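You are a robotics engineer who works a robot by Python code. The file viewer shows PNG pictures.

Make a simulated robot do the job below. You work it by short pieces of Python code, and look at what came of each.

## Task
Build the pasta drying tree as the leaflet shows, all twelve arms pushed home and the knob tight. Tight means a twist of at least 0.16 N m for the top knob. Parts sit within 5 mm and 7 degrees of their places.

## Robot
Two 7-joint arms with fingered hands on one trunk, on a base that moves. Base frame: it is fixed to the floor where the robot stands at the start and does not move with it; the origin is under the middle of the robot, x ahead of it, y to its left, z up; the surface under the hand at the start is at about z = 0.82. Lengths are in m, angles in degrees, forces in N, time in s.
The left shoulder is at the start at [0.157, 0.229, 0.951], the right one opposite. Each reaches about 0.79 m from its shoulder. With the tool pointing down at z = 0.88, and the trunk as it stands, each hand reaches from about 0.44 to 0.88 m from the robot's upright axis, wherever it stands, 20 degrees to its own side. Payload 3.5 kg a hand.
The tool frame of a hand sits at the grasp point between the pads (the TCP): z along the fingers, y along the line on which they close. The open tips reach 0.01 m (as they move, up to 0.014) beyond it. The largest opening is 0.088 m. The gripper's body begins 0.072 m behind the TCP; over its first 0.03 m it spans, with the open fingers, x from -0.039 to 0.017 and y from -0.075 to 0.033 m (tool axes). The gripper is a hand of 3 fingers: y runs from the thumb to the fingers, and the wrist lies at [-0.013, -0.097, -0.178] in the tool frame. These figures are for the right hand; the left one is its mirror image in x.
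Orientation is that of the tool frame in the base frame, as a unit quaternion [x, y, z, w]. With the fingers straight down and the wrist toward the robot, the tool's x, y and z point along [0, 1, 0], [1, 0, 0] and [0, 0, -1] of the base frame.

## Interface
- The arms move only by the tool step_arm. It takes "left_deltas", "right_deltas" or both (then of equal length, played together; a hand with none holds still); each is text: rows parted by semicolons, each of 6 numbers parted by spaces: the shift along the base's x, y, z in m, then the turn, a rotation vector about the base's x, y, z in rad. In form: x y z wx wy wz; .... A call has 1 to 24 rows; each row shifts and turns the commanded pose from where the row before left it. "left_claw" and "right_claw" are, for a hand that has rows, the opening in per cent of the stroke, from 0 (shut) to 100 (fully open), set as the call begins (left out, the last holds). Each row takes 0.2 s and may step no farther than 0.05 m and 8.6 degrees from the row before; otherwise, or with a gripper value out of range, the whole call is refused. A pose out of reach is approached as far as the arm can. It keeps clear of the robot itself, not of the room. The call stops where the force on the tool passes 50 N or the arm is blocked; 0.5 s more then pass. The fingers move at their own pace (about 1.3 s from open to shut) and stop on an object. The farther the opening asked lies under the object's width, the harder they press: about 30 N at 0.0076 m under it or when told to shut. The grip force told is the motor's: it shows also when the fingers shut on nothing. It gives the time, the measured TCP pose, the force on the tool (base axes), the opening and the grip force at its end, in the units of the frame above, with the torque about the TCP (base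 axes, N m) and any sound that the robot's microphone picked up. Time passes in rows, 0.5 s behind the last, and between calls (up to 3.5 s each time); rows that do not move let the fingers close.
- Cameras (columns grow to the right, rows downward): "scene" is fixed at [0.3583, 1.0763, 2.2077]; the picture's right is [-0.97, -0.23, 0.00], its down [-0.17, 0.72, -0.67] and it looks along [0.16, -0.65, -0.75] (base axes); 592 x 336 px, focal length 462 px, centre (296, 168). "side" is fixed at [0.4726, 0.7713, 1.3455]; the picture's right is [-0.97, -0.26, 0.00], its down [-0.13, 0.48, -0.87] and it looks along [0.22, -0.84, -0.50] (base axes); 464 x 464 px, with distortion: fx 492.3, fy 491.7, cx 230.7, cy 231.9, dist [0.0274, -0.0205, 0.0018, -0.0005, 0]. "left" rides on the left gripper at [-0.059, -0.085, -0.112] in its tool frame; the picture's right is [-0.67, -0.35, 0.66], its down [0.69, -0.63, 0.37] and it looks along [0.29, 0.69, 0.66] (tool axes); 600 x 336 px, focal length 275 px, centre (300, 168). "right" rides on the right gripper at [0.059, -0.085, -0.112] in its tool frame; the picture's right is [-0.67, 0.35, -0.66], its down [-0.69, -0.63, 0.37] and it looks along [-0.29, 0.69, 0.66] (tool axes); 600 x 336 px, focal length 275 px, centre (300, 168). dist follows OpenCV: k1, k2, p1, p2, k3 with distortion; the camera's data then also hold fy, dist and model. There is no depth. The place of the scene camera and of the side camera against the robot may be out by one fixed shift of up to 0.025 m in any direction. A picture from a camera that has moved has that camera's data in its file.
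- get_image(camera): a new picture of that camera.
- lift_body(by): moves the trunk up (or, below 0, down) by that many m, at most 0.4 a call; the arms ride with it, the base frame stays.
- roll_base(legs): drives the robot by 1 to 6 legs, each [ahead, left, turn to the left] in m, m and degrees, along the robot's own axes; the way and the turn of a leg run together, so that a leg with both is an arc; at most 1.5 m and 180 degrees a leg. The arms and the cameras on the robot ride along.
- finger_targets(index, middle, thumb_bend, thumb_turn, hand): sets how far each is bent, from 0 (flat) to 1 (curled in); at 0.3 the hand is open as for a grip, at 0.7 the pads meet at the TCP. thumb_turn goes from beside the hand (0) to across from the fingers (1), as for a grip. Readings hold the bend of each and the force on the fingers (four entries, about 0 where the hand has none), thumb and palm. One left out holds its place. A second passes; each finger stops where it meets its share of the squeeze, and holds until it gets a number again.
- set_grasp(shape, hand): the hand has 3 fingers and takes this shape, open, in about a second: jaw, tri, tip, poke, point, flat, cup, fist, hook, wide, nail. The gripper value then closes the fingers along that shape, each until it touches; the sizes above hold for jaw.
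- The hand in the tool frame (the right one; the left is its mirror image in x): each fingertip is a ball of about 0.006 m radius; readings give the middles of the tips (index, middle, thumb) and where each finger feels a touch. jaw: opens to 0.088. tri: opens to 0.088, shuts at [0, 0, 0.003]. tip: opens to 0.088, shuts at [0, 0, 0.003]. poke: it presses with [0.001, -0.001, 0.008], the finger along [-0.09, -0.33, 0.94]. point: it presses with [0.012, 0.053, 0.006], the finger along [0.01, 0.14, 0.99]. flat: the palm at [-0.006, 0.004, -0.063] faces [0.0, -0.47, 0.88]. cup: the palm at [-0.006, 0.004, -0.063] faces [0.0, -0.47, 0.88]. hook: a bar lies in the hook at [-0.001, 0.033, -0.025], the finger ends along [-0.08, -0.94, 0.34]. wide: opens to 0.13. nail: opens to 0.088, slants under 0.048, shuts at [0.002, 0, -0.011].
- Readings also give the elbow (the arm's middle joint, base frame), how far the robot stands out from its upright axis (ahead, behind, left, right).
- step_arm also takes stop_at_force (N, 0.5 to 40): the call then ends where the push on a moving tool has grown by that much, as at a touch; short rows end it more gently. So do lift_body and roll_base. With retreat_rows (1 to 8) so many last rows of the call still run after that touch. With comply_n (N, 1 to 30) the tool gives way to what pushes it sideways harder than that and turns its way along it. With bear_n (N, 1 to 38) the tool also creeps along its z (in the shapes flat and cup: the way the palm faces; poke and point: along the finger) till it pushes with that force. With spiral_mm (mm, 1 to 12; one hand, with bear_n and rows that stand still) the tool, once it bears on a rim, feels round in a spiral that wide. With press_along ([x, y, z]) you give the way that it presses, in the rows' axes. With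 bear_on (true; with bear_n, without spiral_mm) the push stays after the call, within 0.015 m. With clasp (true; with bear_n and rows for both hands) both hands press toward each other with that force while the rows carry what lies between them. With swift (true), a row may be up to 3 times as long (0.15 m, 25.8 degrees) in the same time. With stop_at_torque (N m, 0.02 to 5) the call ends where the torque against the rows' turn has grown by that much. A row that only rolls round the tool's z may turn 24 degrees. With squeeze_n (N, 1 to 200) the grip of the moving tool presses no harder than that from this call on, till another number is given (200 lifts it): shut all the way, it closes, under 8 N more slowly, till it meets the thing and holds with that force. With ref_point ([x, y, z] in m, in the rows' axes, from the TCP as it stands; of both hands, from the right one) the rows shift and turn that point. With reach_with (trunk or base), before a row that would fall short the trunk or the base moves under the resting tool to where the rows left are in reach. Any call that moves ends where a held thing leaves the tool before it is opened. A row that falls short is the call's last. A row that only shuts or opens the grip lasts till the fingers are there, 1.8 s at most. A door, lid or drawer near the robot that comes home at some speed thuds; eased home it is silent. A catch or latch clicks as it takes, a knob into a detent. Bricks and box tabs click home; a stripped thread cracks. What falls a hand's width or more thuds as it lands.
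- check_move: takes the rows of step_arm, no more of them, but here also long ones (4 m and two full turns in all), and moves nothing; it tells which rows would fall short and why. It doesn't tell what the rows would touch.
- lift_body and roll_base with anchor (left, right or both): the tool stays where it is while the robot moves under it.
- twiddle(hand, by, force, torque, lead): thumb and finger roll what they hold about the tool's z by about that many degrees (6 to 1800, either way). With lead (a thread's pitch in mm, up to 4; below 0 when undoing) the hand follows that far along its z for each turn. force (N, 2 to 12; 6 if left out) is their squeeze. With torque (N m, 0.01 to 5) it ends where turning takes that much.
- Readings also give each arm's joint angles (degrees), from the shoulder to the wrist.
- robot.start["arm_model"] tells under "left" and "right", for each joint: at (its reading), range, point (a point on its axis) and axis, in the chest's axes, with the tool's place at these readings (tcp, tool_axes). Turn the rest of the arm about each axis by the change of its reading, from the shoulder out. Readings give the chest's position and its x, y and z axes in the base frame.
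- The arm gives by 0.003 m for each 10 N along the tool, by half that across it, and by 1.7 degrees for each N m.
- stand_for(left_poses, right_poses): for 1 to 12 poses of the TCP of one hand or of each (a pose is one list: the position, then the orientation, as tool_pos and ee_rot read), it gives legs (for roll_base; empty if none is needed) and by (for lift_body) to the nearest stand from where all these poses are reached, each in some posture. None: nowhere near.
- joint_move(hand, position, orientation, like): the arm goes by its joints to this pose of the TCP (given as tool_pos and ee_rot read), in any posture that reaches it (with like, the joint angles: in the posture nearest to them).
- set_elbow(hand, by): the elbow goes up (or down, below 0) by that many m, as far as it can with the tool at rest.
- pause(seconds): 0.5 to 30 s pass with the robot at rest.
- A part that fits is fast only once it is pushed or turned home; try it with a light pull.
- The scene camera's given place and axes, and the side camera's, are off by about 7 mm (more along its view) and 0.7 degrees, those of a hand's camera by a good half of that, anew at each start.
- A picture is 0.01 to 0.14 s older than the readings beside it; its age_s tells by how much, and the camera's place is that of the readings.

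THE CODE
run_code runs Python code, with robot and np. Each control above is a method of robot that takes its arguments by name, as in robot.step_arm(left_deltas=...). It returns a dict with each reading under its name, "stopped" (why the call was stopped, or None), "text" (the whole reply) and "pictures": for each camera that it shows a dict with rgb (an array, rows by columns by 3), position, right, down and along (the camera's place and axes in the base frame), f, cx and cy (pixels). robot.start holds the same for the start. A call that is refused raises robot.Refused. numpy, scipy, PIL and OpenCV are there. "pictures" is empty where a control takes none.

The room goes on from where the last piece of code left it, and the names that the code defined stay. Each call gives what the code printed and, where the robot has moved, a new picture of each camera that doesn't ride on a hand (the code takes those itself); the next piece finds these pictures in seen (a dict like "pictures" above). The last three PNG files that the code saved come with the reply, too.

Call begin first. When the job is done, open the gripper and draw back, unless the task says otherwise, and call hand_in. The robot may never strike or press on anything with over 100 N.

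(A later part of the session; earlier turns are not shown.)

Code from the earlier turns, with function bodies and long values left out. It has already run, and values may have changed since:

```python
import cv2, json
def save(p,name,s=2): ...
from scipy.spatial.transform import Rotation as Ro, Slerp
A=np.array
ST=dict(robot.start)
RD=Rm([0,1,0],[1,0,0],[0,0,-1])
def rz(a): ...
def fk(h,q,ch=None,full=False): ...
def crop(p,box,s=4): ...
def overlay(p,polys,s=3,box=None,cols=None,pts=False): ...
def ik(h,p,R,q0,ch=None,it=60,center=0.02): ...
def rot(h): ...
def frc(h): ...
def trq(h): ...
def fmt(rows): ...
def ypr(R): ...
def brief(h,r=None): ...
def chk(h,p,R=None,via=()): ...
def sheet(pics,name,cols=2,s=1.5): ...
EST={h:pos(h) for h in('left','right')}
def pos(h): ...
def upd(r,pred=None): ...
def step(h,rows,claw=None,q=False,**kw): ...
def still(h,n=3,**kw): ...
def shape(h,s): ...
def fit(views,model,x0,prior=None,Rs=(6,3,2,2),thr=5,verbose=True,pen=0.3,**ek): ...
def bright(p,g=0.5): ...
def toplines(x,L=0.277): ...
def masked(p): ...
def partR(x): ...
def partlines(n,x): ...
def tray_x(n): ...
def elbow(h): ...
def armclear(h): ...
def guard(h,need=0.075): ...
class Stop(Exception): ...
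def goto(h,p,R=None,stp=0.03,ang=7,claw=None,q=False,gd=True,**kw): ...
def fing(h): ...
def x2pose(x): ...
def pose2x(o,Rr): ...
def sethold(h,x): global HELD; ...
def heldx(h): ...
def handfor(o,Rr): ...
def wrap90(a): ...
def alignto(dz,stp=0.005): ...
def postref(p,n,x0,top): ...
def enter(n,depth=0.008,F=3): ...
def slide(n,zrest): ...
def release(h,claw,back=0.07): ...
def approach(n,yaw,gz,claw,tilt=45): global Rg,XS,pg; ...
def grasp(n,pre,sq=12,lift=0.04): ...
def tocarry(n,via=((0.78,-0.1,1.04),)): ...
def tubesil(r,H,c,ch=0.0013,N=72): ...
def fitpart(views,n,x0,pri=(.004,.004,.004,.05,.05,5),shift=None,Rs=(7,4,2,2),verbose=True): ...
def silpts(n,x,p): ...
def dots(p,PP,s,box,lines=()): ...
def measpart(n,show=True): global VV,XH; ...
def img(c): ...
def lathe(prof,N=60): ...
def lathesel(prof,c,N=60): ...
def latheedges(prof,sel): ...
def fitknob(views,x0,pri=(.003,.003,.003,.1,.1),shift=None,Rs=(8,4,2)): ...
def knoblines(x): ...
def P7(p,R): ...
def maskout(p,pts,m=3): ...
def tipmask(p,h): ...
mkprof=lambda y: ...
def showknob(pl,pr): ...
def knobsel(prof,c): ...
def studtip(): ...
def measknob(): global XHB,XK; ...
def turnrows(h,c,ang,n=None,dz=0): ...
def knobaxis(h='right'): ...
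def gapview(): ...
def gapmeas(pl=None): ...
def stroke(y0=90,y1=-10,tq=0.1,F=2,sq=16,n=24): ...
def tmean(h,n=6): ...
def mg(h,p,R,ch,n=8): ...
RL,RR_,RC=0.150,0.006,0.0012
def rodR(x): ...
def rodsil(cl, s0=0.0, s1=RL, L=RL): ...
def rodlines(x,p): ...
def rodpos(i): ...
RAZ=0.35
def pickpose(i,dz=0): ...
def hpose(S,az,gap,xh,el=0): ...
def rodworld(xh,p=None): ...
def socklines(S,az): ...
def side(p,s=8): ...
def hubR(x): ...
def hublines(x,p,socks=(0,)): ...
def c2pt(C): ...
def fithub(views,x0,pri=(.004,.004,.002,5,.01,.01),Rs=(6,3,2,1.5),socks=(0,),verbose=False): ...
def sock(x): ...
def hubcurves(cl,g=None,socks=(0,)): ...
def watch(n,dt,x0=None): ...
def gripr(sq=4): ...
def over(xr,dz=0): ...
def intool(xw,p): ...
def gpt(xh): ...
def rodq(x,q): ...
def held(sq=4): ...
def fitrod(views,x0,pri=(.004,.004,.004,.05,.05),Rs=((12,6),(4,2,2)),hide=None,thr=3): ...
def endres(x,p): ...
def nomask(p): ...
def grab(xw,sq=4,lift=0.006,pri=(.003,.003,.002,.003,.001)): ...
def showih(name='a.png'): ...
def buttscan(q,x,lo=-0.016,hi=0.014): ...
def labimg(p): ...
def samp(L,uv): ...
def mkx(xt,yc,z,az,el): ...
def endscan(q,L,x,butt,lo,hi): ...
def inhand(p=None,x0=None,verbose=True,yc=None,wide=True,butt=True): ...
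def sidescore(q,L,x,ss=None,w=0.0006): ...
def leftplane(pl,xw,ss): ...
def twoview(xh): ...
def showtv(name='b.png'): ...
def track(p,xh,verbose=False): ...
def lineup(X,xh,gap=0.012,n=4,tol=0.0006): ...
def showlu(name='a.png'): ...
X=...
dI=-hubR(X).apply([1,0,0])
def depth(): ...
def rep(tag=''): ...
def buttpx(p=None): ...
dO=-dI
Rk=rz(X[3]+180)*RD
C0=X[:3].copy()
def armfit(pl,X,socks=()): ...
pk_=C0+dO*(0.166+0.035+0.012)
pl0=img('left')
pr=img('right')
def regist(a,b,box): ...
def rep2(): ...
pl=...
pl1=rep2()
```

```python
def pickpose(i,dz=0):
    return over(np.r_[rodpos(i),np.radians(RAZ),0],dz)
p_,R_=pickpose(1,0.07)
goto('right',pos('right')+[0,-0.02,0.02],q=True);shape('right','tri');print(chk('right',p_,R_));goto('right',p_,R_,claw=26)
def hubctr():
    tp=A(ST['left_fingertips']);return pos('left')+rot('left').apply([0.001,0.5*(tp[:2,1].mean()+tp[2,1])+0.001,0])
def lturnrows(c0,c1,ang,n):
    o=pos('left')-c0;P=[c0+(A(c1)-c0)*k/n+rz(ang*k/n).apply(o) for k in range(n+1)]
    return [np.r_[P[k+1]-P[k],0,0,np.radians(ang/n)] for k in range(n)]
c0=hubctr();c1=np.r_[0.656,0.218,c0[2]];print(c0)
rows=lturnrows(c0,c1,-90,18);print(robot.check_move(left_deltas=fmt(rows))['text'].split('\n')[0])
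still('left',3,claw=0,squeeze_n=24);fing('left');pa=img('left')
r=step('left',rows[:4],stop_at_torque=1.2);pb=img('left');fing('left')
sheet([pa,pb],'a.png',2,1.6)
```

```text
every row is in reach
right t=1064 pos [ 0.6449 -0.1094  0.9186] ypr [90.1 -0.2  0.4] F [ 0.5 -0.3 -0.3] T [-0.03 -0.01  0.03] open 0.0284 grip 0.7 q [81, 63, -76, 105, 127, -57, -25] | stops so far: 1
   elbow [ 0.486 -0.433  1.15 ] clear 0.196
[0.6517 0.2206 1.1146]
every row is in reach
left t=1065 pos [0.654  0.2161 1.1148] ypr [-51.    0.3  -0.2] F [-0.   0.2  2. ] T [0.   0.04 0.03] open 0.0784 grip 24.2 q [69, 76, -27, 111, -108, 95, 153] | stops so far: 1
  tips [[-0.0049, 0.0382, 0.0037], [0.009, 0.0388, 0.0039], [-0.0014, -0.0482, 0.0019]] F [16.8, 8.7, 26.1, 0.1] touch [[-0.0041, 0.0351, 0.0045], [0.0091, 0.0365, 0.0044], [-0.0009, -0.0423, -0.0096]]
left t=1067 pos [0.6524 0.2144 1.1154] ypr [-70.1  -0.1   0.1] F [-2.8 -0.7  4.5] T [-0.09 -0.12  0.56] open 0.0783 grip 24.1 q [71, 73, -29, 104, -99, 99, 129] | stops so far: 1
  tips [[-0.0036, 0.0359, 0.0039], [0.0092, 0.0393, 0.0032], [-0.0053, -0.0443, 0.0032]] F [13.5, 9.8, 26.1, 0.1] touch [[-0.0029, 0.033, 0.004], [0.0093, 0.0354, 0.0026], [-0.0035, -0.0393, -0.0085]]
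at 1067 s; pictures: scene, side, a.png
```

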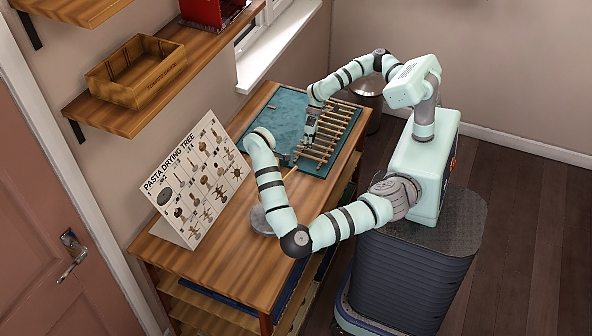

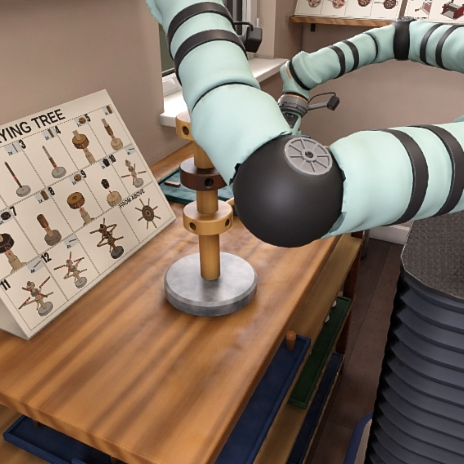

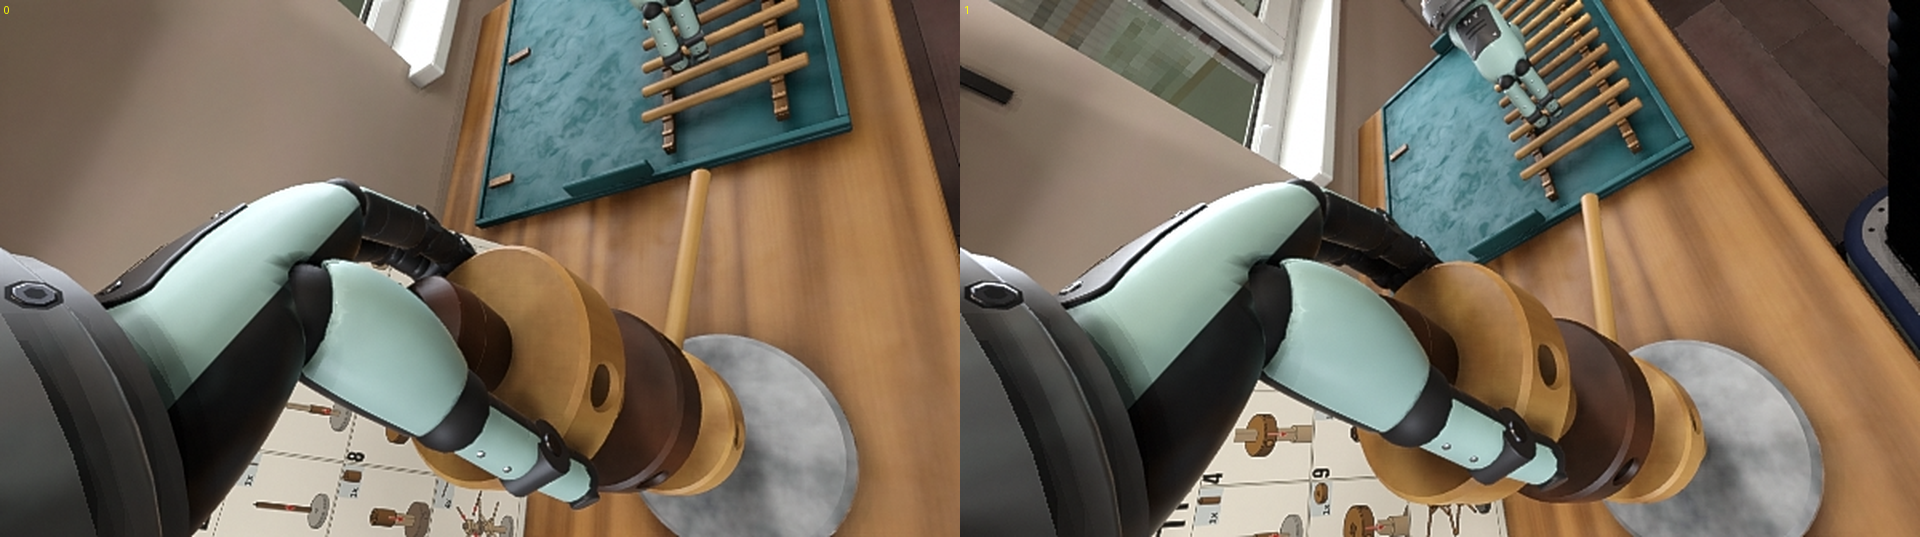

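```python
back=[-r_ for r_ in rows[:4]][::-1]
step('left',back[:2]);still('left',3,claw=85);goto('left',[0.6545,0.2165,1.118],rz(-51)*RD,stp=0.004,stop_at_force=4);fing('left')
pl=img('left')
def lhub(pl,x0,socks=(0,)):
    return fithub([pl],x0,pri=(.004,.004,.0003,5,.003,.003),Rs=(8,4,2,1.5),socks=socks)
XL=lhub(pl,[0.654,0.219,1.111,168,0,0]);print(XL)
overlay(bright(pl,0.7),hublines(XL,pl),4,box=(230,90,560,336),cols=['red']).save('a.png')
```

```text
left t=1068 pos [0.653  0.2144 1.1152] ypr [-61.2  -0.3  -0.5] F [-2.3 -0.7  4.2] T [-0.03 -0.06 -0.04] open 0.0669 grip 23.8 q [69, 75, -28, 107, -103, 96, 140] | stops so far: 1
left t=1070 pos [0.6532 0.214  1.1151] ypr [-61.1   0.1  -0.3] F [-0.2  0.4 -1. ] T [ 0.04 -0.   -0.03] open 0.1100 grip 0.0 q [70, 75, -28, 107, -103, 96, 141] | stops so far: 1
left t=1072 pos [0.655  0.2167 1.1176] ypr [-51.1  -0.1   0.2] F [-0.3  0.1  0.1] T [-0.01  0.01 -0.02] open 0.1100 grip 0.0 q [69, 76, -27, 111, -108, 95, 152] | stops so far: 1
   elbow [0.423 0.484 1.164] clear 0.252
  tips [[-0.005, 0.0608, -0.0047], [0.009, 0.0604, -0.0027], [-0.0003, -0.0604, -0.0051]] F [0.0, 0.0, 0.0, 0.1] touch [[-0.0052, 0.0286, 0.0015], [0.0069, 0.0364, 0.003], [0.0067, -0.0371, -0.0052]]
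[  0.6556   0.2208   1.1118 169.1635   0.0035   0.0029]
at 1072 s; pictures: scene, side, a.png
```

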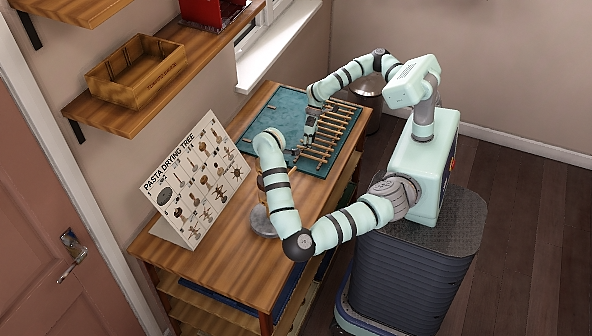

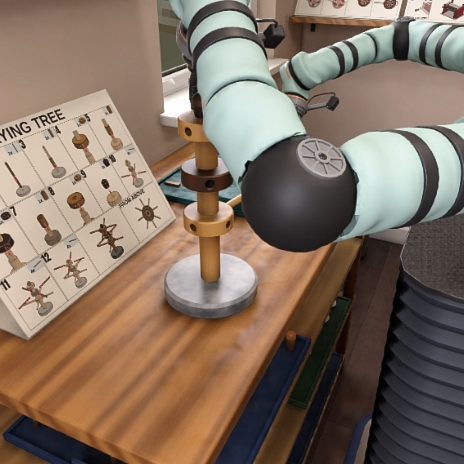

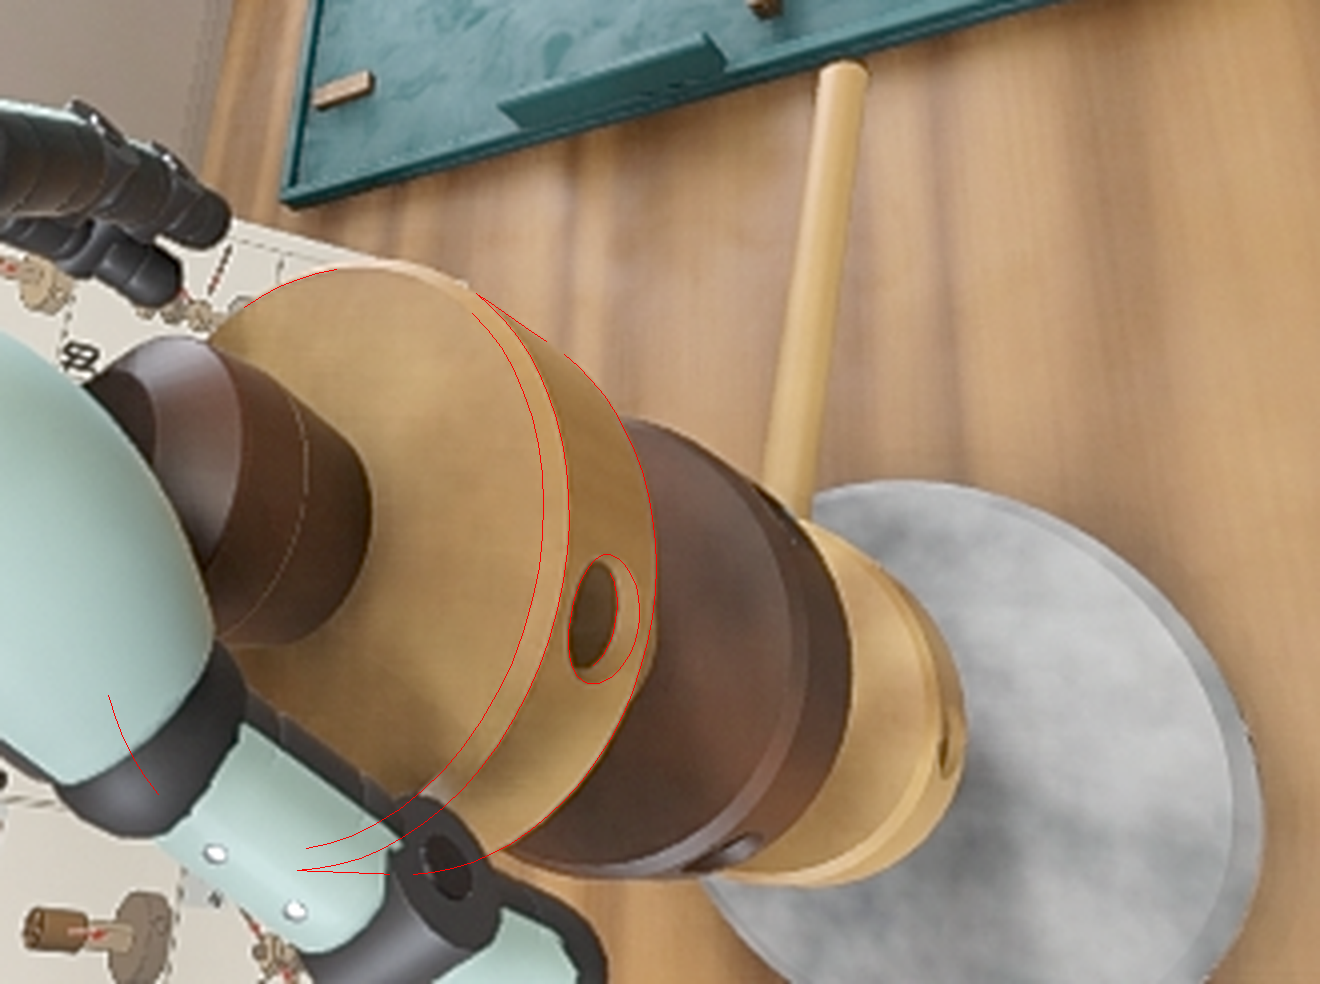

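```python
print(fk('right',ST['right_joint angles'],None,True)[2].round(3))
qR=A([111,27,-89,105,95,-100,142.])
for Cc_ in([0.656,0.219],[0.63,0.17]):
  for rr,tilt,dy in((0.14,0,0),(0.14,25,0),(0.14,25,-40),(0.12,25,-25)):
    out=[];q_=qR
    for a in(-100,-75,-50,-30,-8):
        f_=(a+100)/92
        R_=rz(a+90+dy*f_)*RD*Ro.from_euler('x',-tilt*f_,degrees=True);p_=np.r_[A(Cc_)+rr*rz(a).apply([1,0,0])[:2],0.96]
        q_,e_,m_=ik('right',p_,R_,q_);out.append('%d/%.0f/el%d'%(m_,e_*1000,q_[3]))
    print(Cc_,rr,tilt,dy,out,q_.round())
```

```text
[[ 0.235 -0.174  1.135]
 [ 0.257 -0.236  1.148]
 [ 0.32  -0.301  1.15 ]
 [ 0.486 -0.434  1.149]
 [ 0.557 -0.371  1.133]
 [ 0.654 -0.206  1.099]
 [ 0.654 -0.173  1.056]]
[0.656, 0.219] 0.14 0 0 ['23/0/el99', '49/0/el93', '45/0/el73', '31/0/el44', '1/57/el3'] [103. -12. -45.   3. 111. -75. -34.]
[0.656, 0.219] 0.14 25 0 ['23/0/el99', '45/0/el98', '51/0/el86', '45/0/el66', '16/10/el18'] [ 91.  -4. -38.  18. 121. -61. -51.]
[0.656, 0.219] 0.14 25 -40 ['23/0/el99', '45/0/el95', '45/0/el86', '41/0/el75', '34/0/el61'] [ 96.  12. -82.  62.  50. -36.  68.]
[0.656, 0.219] 0.12 25 -25 ['24/0/el94', '44/0/el94', '45/0/el87', '43/0/el77', '38/0/el62'] [100.  15. -90.  62.  74. -18.  37.]
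[0.63, 0.17] 0.14 0 0 ['17/0/el113', '36/0/el107', '54/0/el89', '46/0/el68', '23/0/el25'] [ 98.   1. -58.  26. 120. -76. -24.]
[0.63, 0.17] 0.14 25 0 ['17/0/el113', '31/0/el112', '43/0/el100', '57/0/el83', '34/0/el51'] [ 85.  16. -60.  52. 129. -50. -40.]
[0.63, 0.17] 0.14 25 -40 ['17/0/el113', '34/0/el109', '42/0/el101', '51/0/el91', '46/0/el80'] [ 93.  23. -81.  81.  44. -43.  77.]
[0.63, 0.17] 0.12 25 -25 ['18/0/el109', '35/0/el108', '41/0/el102', '50/0/el93', '49/0/el80'] [ 96.  27. -86.  81.  56. -24.  54.]
at 1072 s; pictures: none, as the robot has not moved
```

```python
goto('left',[0.6555,0.2195,1.20],stp=0.015,stop_at_force=3,q=True)
shape('left','tri');still('left',2,claw=66,q=True);fing('left')
print(chk('left',[0.6555,0.2195,1.20],rz(-141)*RD))
goto('left',[0.6555,0.2195,1.19],rz(-141)*RD)
pl=img('left');XL=lhub(pl,[0.6556,0.2208,1.1118,79,0,0]);print(XL)
shape('right','poke');fing('right')
pr=img('right')
sheet([overlay(bright(pl,0.7),hublines(XL,pl),1,cols=['red']),pr],'a.png',2,1.6)
```

```text
tips [[-0.0071, 0.0334, 0.003], [0.0081, 0.0351, 0.0026], [-0.0002, -0.0355, 0.0019]] F [0.1, 0.0, 0.0, 0.0] touch [[-0.0052, 0.0286, 0.0015], [0.0069, 0.0364, 0.003], [0.0067, -0.0371, -0.0052]]
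every row is in reach
left t=1081 pos [0.6547 0.219  1.191 ] ypr [-140.5   -0.2   -0.1] F [ 0.1 -0.5  0. ] T [ 0.02  0.01 -0.01] open 0.0575 grip 0.1 q [111, 62, -73, 67, -102, 156, 20] | stops so far: 1
   elbow [0.49  0.391 1.275] clear 0.310
[ 0.6557  0.2237  1.113  78.9848  0.0016  0.0013]
  tips [[0.0012, 0.0059, 0.0042], [-0.0066, -0.0031, -0.0358], [0.0088, 0.0015, -0.0318]] F [0.0, 0.1, 0.0, 0.0] touch [[0.0042, 0.0248, -0.0393], [-0.0043, 0.026, -0.0381], None]
at 1083 s; pictures: scene, side, a.png
```

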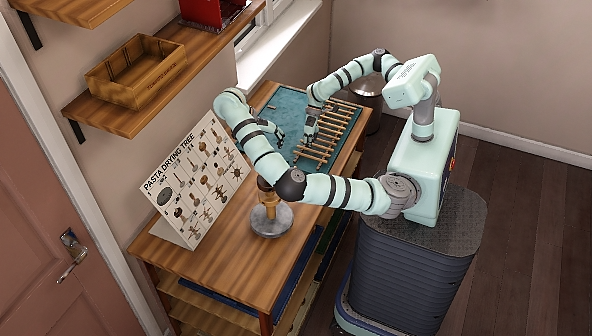

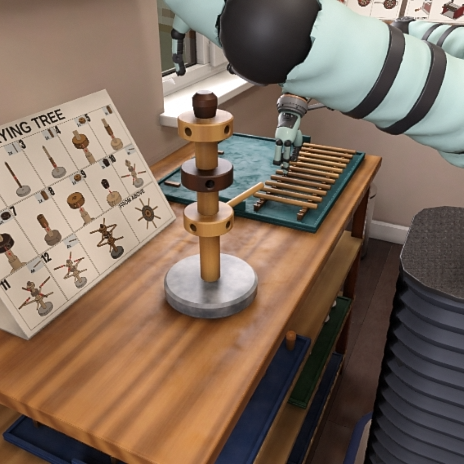

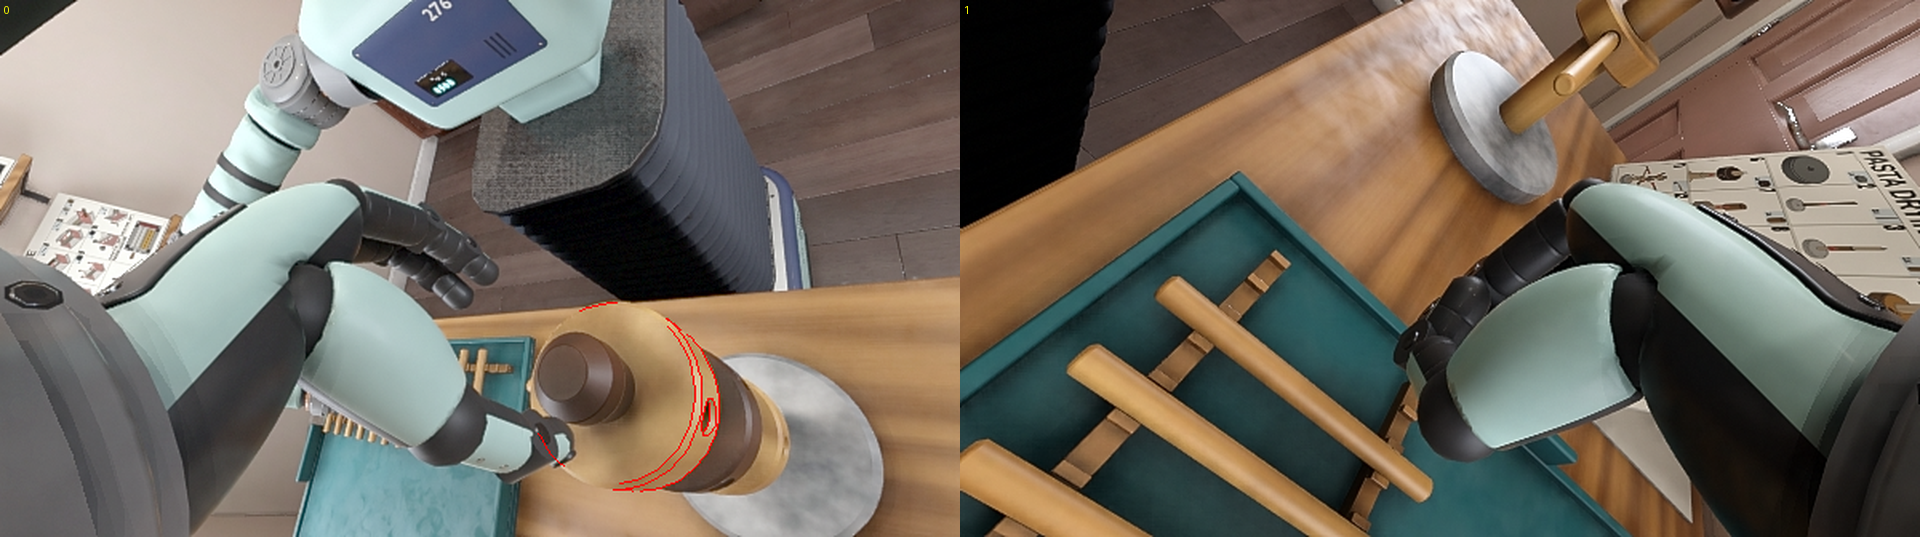

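```python
goto('left',[0.6555,0.222,1.1435],stp=0.01,stop_at_force=3,q=True)
still('left',1,claw=0,squeeze_n=6,q=True);still('left',3,claw=0,squeeze_n=12);fing('left')
def pokepose(C,a,a0,z,r=0.135):
    psi=-15+0.62*(a-a0);R_=rz(psi)*RD*Ro.from_euler('x',-19,degrees=True)
    return np.r_[(A(C)[:2]+r*rz(a).apply([1,0,0])[:2]),z-0.008]-R_.apply([0.0012,0.0059,0.0042]),R_
Cc_=A([0.6555,0.2215,0]);a0=-111
p_,R_=pokepose(Cc_,a0,a0,0.9595);print(p_,ypr(R_),R_.apply([-0.09,-0.33,0.94]))
path=[pokepose(Cc_,a,a0,0.9595) for a in np.linspace(a0,-12,9)]
print(chk('right',*path[-1],via=[([0.63,-0.02,1.0],rz(40)*RD),(p_+[0,0,0.04],R_)]+path[:-1]))
```

```text
left t=1088 pos [0.6536 0.2223 1.1442] ypr [-140.9   -0.3    0. ] F [-0.1 -0.  -0.4] T [0.04 0.03 0.03] open 0.0282 grip 9.2 q [104, 64, -72, 73, -95, 144, 27] | stops so far: 1
  tips [[-0.0075, 0.0194, 0.0041], [0.0071, 0.0197, 0.0034], [-0.0004, -0.0221, 0.0025]] F [4.8, 3.9, 8.6, 0.1] touch [[-0.0065, 0.0162, 0.0028], [0.0059, 0.0152, 0.0033], [-0.0016, -0.0194, 0.0026]]
[0.6001 0.0961 0.9536] [-15. -19.   0.] [-0.0291 -0.0854 -0.9962]
right hand would fall short: row 6, 7 (row 6: the arm would meet the robot's body; short by 0.004 m and 2.0 degrees; another posture of the arm reaches the last pose; with reach_with the robot looks for a place from which the rows are in reach)
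at 1088 s; pictures: scene, side
```

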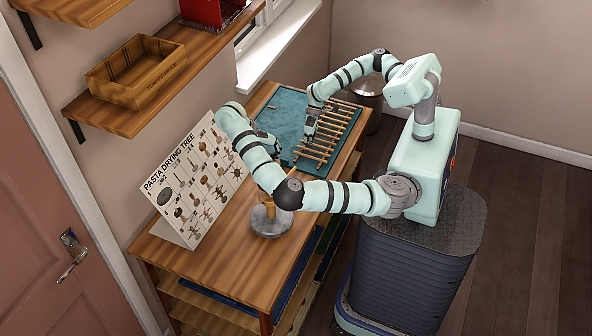

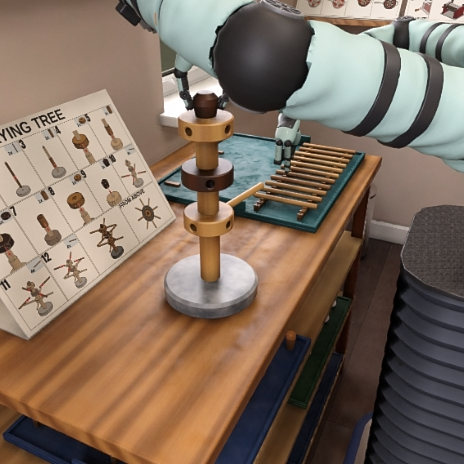

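```python
def pokepose(C,a,z,r=0.135):
    psi=22+0.28*(a+111);R_=rz(psi)*RD*Ro.from_euler('x',-19,degrees=True)
    return np.r_[(A(C)[:2]+r*rz(a).apply([1,0,0])[:2]),z-0.008]-R_.apply([0.0012,0.0059,0.0042]),R_
def rowsof(poses): return [np.r_[b[0]-a[0],(b[1]*a[1].inv()).as_rotvec()] for a,b in zip(poses[:-1],poses[1:])]
def both(lrows,rrows,**kw):
    r=robot.step_arm(left_deltas=fmt(lrows),right_deltas=fmt(rrows),**kw)
    upd(r,{'left':None if r['stopped'] else EST['left']+np.sum(lrows,0)[:3],'right':None if r['stopped'] else EST['right']+np.sum(rrows,0)[:3]});return r
p_,R_=pokepose(Cc_,a0,0.9595)
path=[pokepose(Cc_,a,0.9595) for a in np.linspace(a0,-12,9)]
t_=chk('right',*path[-1],via=[([0.63,-0.02,1.0],rz(50)*RD),(p_+[0,0,0.04],R_)]+path[:-1]);print(t_)
if 'every row' in t_:
    goto('right',[0.63,-0.02,1.0],rz(50)*RD,q=True);goto('right',p_+[0,0,0.04],R_,q=True);goto('right',p_,R_,stp=0.01,stop_at_force=2.5)
    aa=np.arange(a0,a0+12,1.0);r=step('right',rowsof([pokepose(Cc_,a,0.9595) for a in aa]),stop_at_force=1.5)
    tip=pos('right')+rot('right').apply([0.0012,0.0059,0.0042]);a1=np.degrees(np.arctan2(*(tip-Cc_)[1::-1]));print('touch at',a1)
    brief('left');sheet([img('left'),img('right')],'a.png',2,1.6)
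```

```text
every row is in reach
right t=1094 pos [0.6014 0.0914 0.9537] ypr [ 22.  -19.1  -0.4] F [-0.4  0.8  0.5] T [-0.    0.02 -0.02] open 0.0003 grip 0.1 q [106, 26, -93, 122, 62, -99, 141] | stops so far: 1
   elbow [ 0.56  -0.229  1.201] clear 0.208
right t=1097 pos [0.6264 0.0843 0.954 ] ypr [ 25.  -19.1  -0. ] F [0.2 0.7 0. ] T [0.01 0.   0.  ] open 0.0003 grip 0.1 q [105, 30, -93, 120, 56, -89, 131] | stops so far: 1
touch at -99.9127509122769
left t=1097 pos [0.6542 0.2227 1.144 ] ypr [-140.9    0.2    0. ] F [-0.6 -0.3  0.1] T [-0.02  0.02  0.02] open 0.0291 grip 11.8 q [105, 64, -73, 73, -95, 144, 27]
at 1097 s; pictures: scene, side, a.png
```

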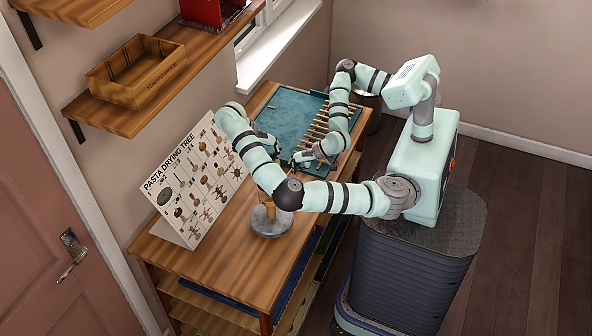

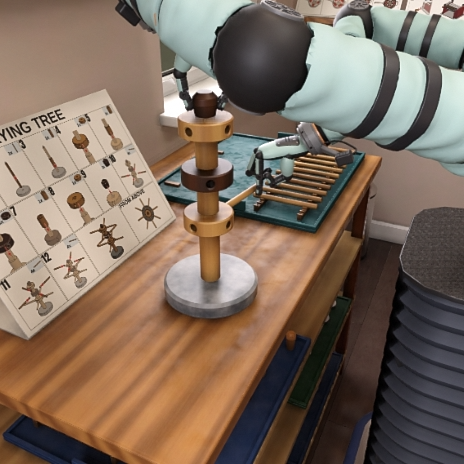

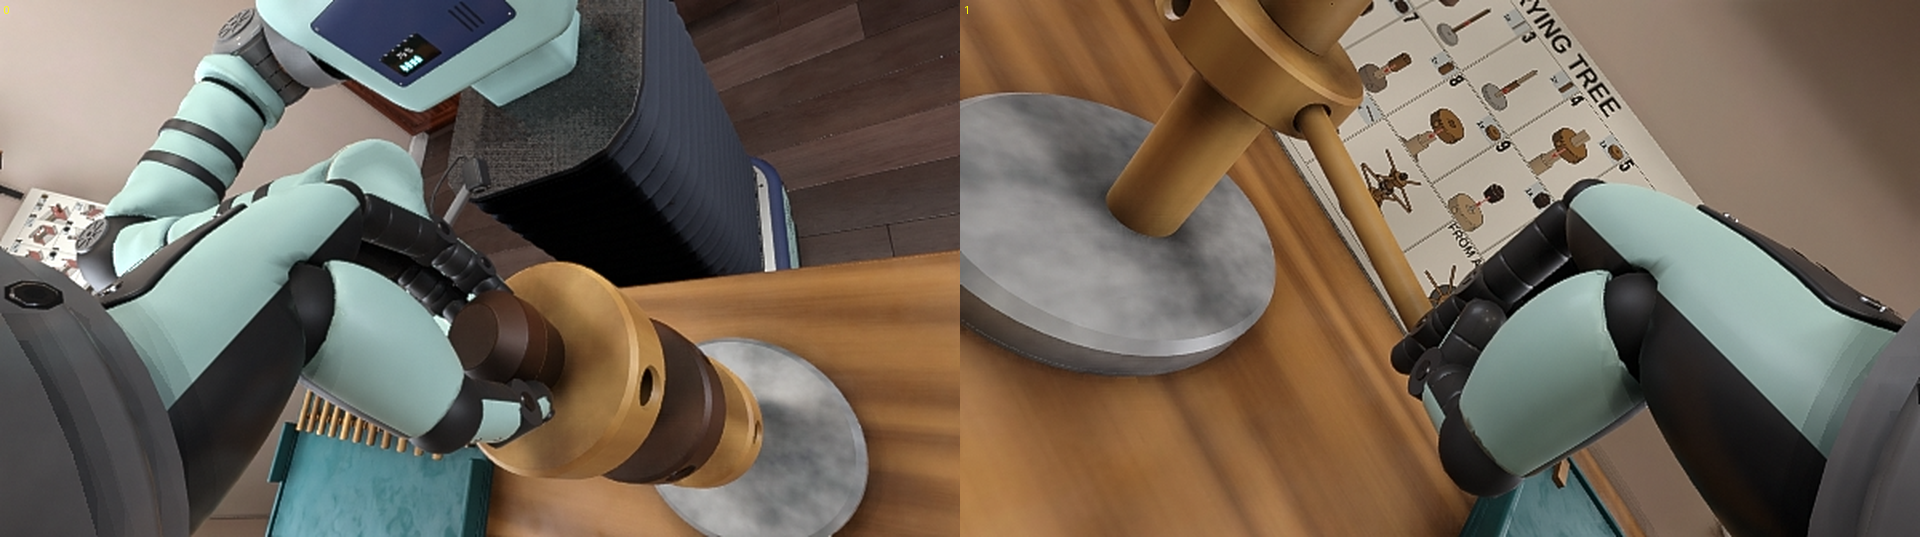

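```python
def armaz(p,X):
    X2=fithub([p],X,pri=(.003,.003,.0005,5,.005,.005),socks=(0,-90),Rs=(8,4,2,1.5));return X2
Xc=A([0.656,0.222,0.96,-97,0,0]);a_=-100.0
pr=img('right');Xc=armaz(pr,Xc);print(Xc);fing('right')
for k in range(8):
    step('right',rowsof([pokepose(Cc_,a,0.9595) for a in(a_,a_+0.75,a_+1.5)])+[np.zeros(6)]*2,q=True);a_+=1.5
    pr=img('right');Xc=armaz(pr,Xc)
    print(a_,'F',frc('right').round(1),ST['right_finger forces'][:2],'left F',frc('left').round(1),'T',trq('left').round(2),'hub',Xc[:4])
    if np.linalg.norm(frc('right'))>2.5 or abs(trq('left')[2])>0.1: break
overlay(bright(pr,0.7),hublines(Xc,pr,(0,-90)),3,box=(0,0,420,336),cols=['red']).save('a.png')
```

```text
[  0.6553   0.2235   0.959  -99.0819  -0.0052   0.0019]
  tips [[0.002, -0.0006, 0.0019], [-0.0068, -0.0027, -0.0402], [0.0055, -0.0035, -0.0343]] F [0.1, 0.1, 0.0, 0.0] touch [[0.0042, 0.0248, -0.0393], [-0.0043, 0.026, -0.0381], None]
-98.5 F [-0.3  0.7 -0.4] [0.1, 0.0] left F [-0.9 -0.1  0.2] T [-0.01  0.04  0.03] hub [  0.6555   0.2239   0.9597 -97.6904]
-97.0 F [-0.1 -0.   0.2] [0.2, 0.0] left F [-0.1 -0.3  0.3] T [-0.03  0.04  0.03] hub [  0.655    0.2232   0.96   -96.5924]
-95.5 F [-1.6  0.1  0.7] [1.8, 0.0] left F [ 0.6  0.3 -1.2] T [-0.01  0.03  0.02] hub [  0.6554   0.2222   0.9599 -95.2762]
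-94.0 F [-4.2  1.1  0.3] [4.2, 0.0] left F [ 1.  -1.2 -0.2] T [-0.    0.06  0.06] hub [  0.6546   0.2225   0.9597 -94.6833]
at 1101 s; pictures: scene, side, a.png
```

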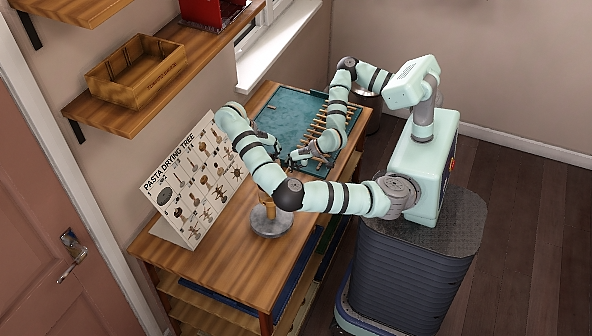

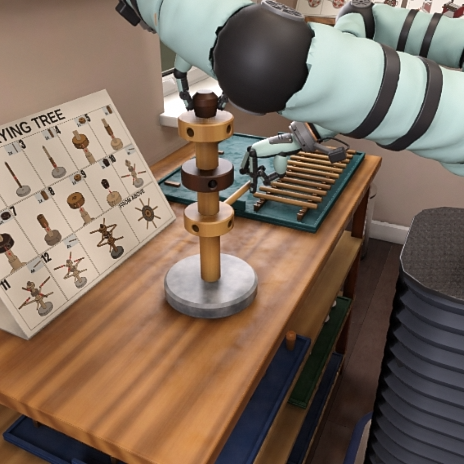

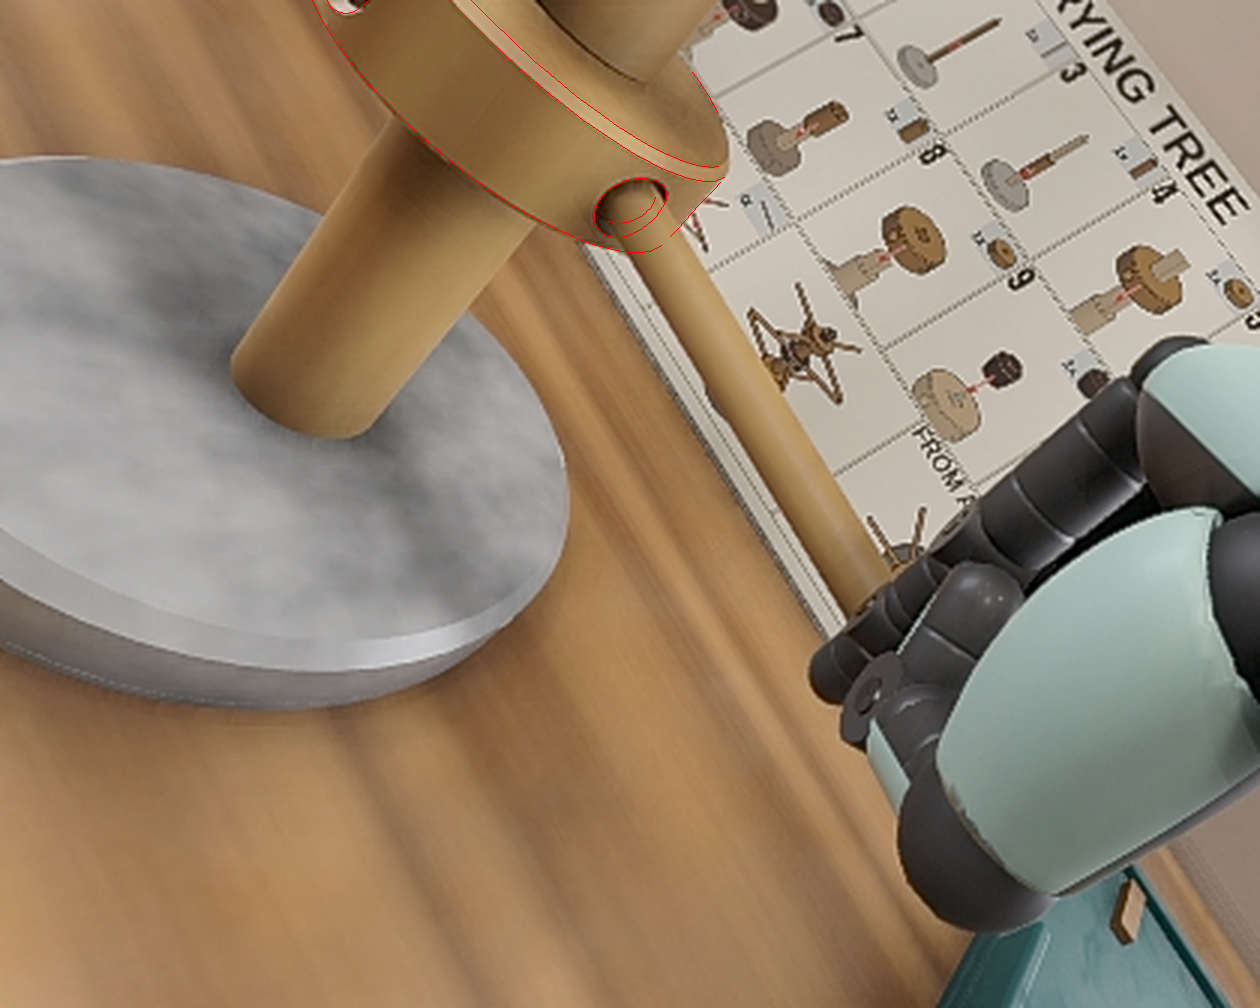

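```python
def lctr():
    tp=A(ST['left_fingertips']);return pos('left')+rot('left').apply([0.0,0.5*(tp[:2,1].mean()+tp[2,1])+0.0005,0])
def syncturn(a0,a1,z,CN,stage=15,lag=0):
    a=a0
    while a<a1-0.01:
        da=min(stage,a1-a);n=max(2,int(np.ceil(da/2.5)));c0=lctr();c1=c0.copy();c1[:2]+=(A(CN)[:2]-c0[:2])*min(1,da/(a1-a))
        r=both(lturnrows(c0,c1,da,n)+[np.zeros(6)]*2,rowsof([pokepose(CN,b,z) for b in np.linspace(a,a+da,n+1)])+[np.zeros(6)]*2);a+=da
        print('  a %.0f'%a,'F',frc('right').round(1),'left F',frc('left').round(1),'T',trq('left').round(2),'yaw',ypr(rot('left'))[0],'open %.4f'%ST['left_opening'],r['stopped'] or '',[l for l in r['text'].split('\n') if 'heard' in l or 'short' in l or 'leant' in l])
        if r['stopped'] or 'short' in r['text'] or 'leant' in r['text'] or np.linalg.norm(frc('right'))>9 or np.linalg.norm(frc('left')[:2])>7 or abs(trq('left')[2])>0.16 or ST['left_opening']<0.024: raise Stop('turn')
    return a
a_=syncturn(-94,-64,0.9595,Cc_,stage=10)
pr=img('right');Xc=armaz(pr,Xc+[0,0,0,30,0,0]);print(Xc);fing('left')
sheet([img('left'),overlay(bright(pr,0.8),hublines(Xc,pr,(0,-90)),1,cols=['red'])],'a.png',2,1.6)
```

```text
a -84 F [-4.3 -0.4 -1.1] left F [ 2.2  1.7 -0.4] T [-0.02 -0.02 -0.03] yaw -130.7 open 0.0286  []
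  a -74 F [-5.  -2.7  0.5] left F [2.5 2.1 1.5] T [-0.01  0.03 -0.01] yaw -120.7 open 0.0280  []
  a -64 F [-3.6 -4.7  0.2] left F [ 0.7  3.1 -0.2] T [-0.03 -0.02  0.02] yaw -111.0 open 0.0279  []
[  0.6512   0.2192   0.9641 -53.8112   0.0744   0.0611]
  tips [[-0.0078, 0.0179, 0.0026], [0.0073, 0.018, 0.0033], [-0.0007, -0.0232, 0.0019]] F [5.2, 3.9, 11.4, 0.1] touch [[-0.0067, 0.0147, 0.0018], [0.0073, 0.0137, 0.0039], [-0.0003, -0.0185, 0.002]]
at 1106 s; pictures: scene, side, a.png
```

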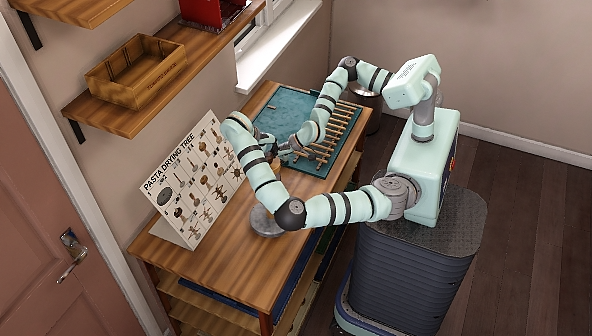

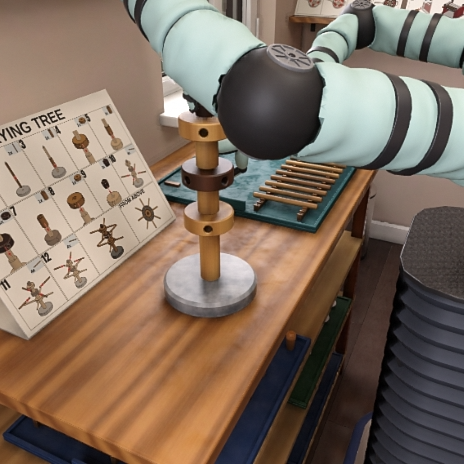

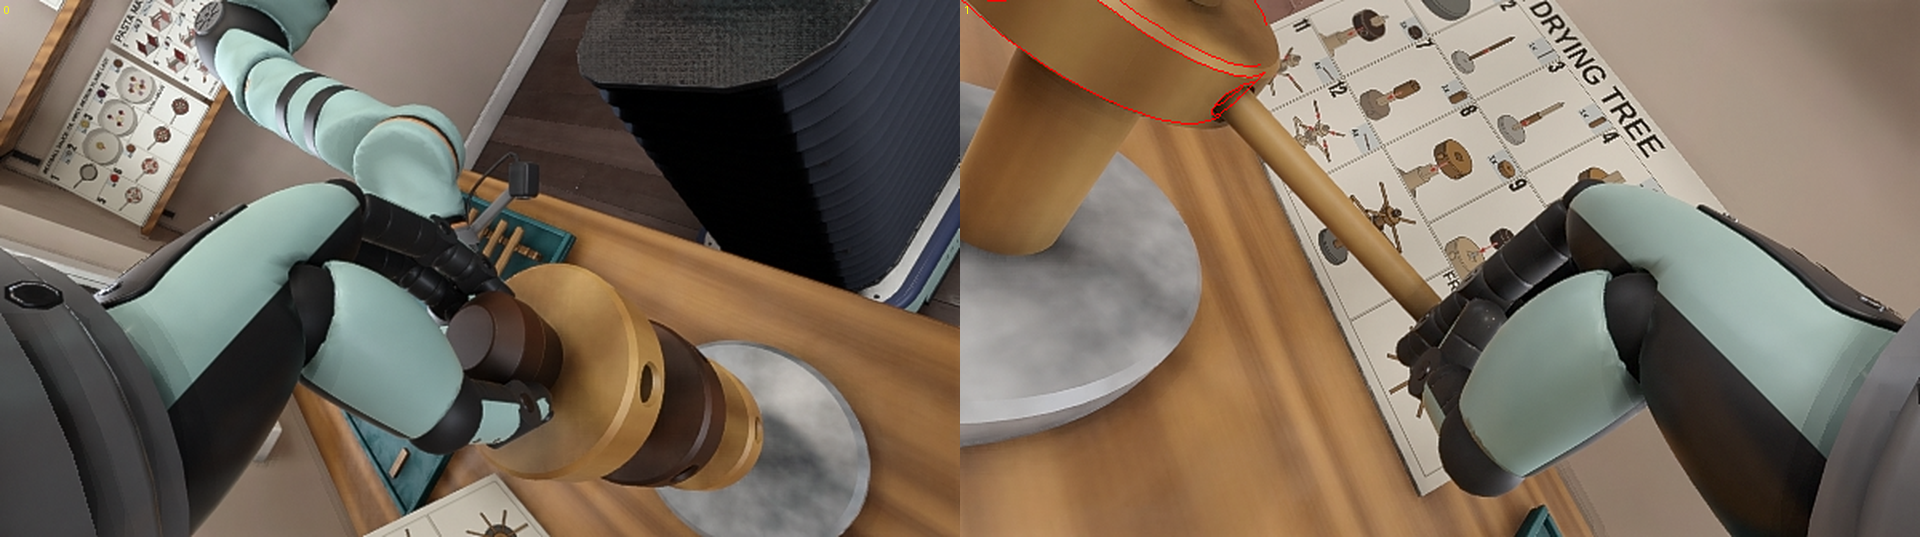

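```python
a_=syncturn(-64,-7.5,0.9595,Cc_,stage=14.2)
plA=img('left');prA=img('right')
def unpoke(a,z,CN):
    step('right',rowsof([pokepose(CN,b,z) for b in np.linspace(a,a-8,5)]),q=True,stop_at_force=8)
    goto('right',pos('right')+[0,0,0.035],stp=0.012,q=True,stop_at_force=3)
unpoke(a_,0.9595,Cc_);brief('right');brief('left');fing('left')
pl=img('left');XL=lhub(pl,[0.6555,0.2215,1.1118,172,0,0]);print(XL)
sheet([plA,prA,overlay(bright(pl,0.8),hublines(XL,pl),1,cols=['red'])],'a.png',2,1.6)
```

```text
a -50 F [-3.3 -3.1 -0.5] left F [ 1.3  1.5 -0.3] T [-0.04  0.02  0.  ] yaw -96.7 open 0.0275  []
  a -36 F [-2.6 -4.1  0. ] left F [1.  2.  0.1] T [ 0.03  0.01 -0.01] yaw -82.5 open 0.0275  []
  a -21 F [-2.  -2.1 -0.2] left F [ 1.   1.7 -0.2] T [-0.03  0.01 -0.04] yaw -68.3 open 0.0282  []
  a -8 F [-1.5 -5.3 -0.4] left F [0.  2.1 0.4] T [ 0.01  0.   -0.02] yaw -54.5 open 0.0282  []
right t=1117 pos [0.7825 0.179  0.9896] ypr [ 48.9 -18.8   0. ] F [-0.8 -1.2 -0.6] T [ 0.03 -0.01 -0.04] open 0.0003 grip 0.1 q [115, 17, -105, 67, 79, -20, 57]
left t=1117 pos [0.6564 0.2202 1.1418] ypr [-54.5  -0.1  -0.1] F [-1.  -0.3  0.2] T [-0.05  0.01 -0.05] open 0.0276 grip 12.1 q [85, 84, -46, 107, -93, 86, 149]
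  tips [[-0.0074, 0.0182, 0.0027], [0.0086, 0.0192, 0.0022], [0.0, -0.0206, 0.0024]] F [5.5, 5.2, 10.7, 0.0] touch [[-0.0054, 0.0152, 0.0021], [0.007, 0.0149, 0.0022], [-0.0004, -0.0173, 0.0008]]
[  0.6556   0.2199   1.1111 168.766    0.0059   0.0041]
at 1117 s; pictures: scene, side, a.png
```

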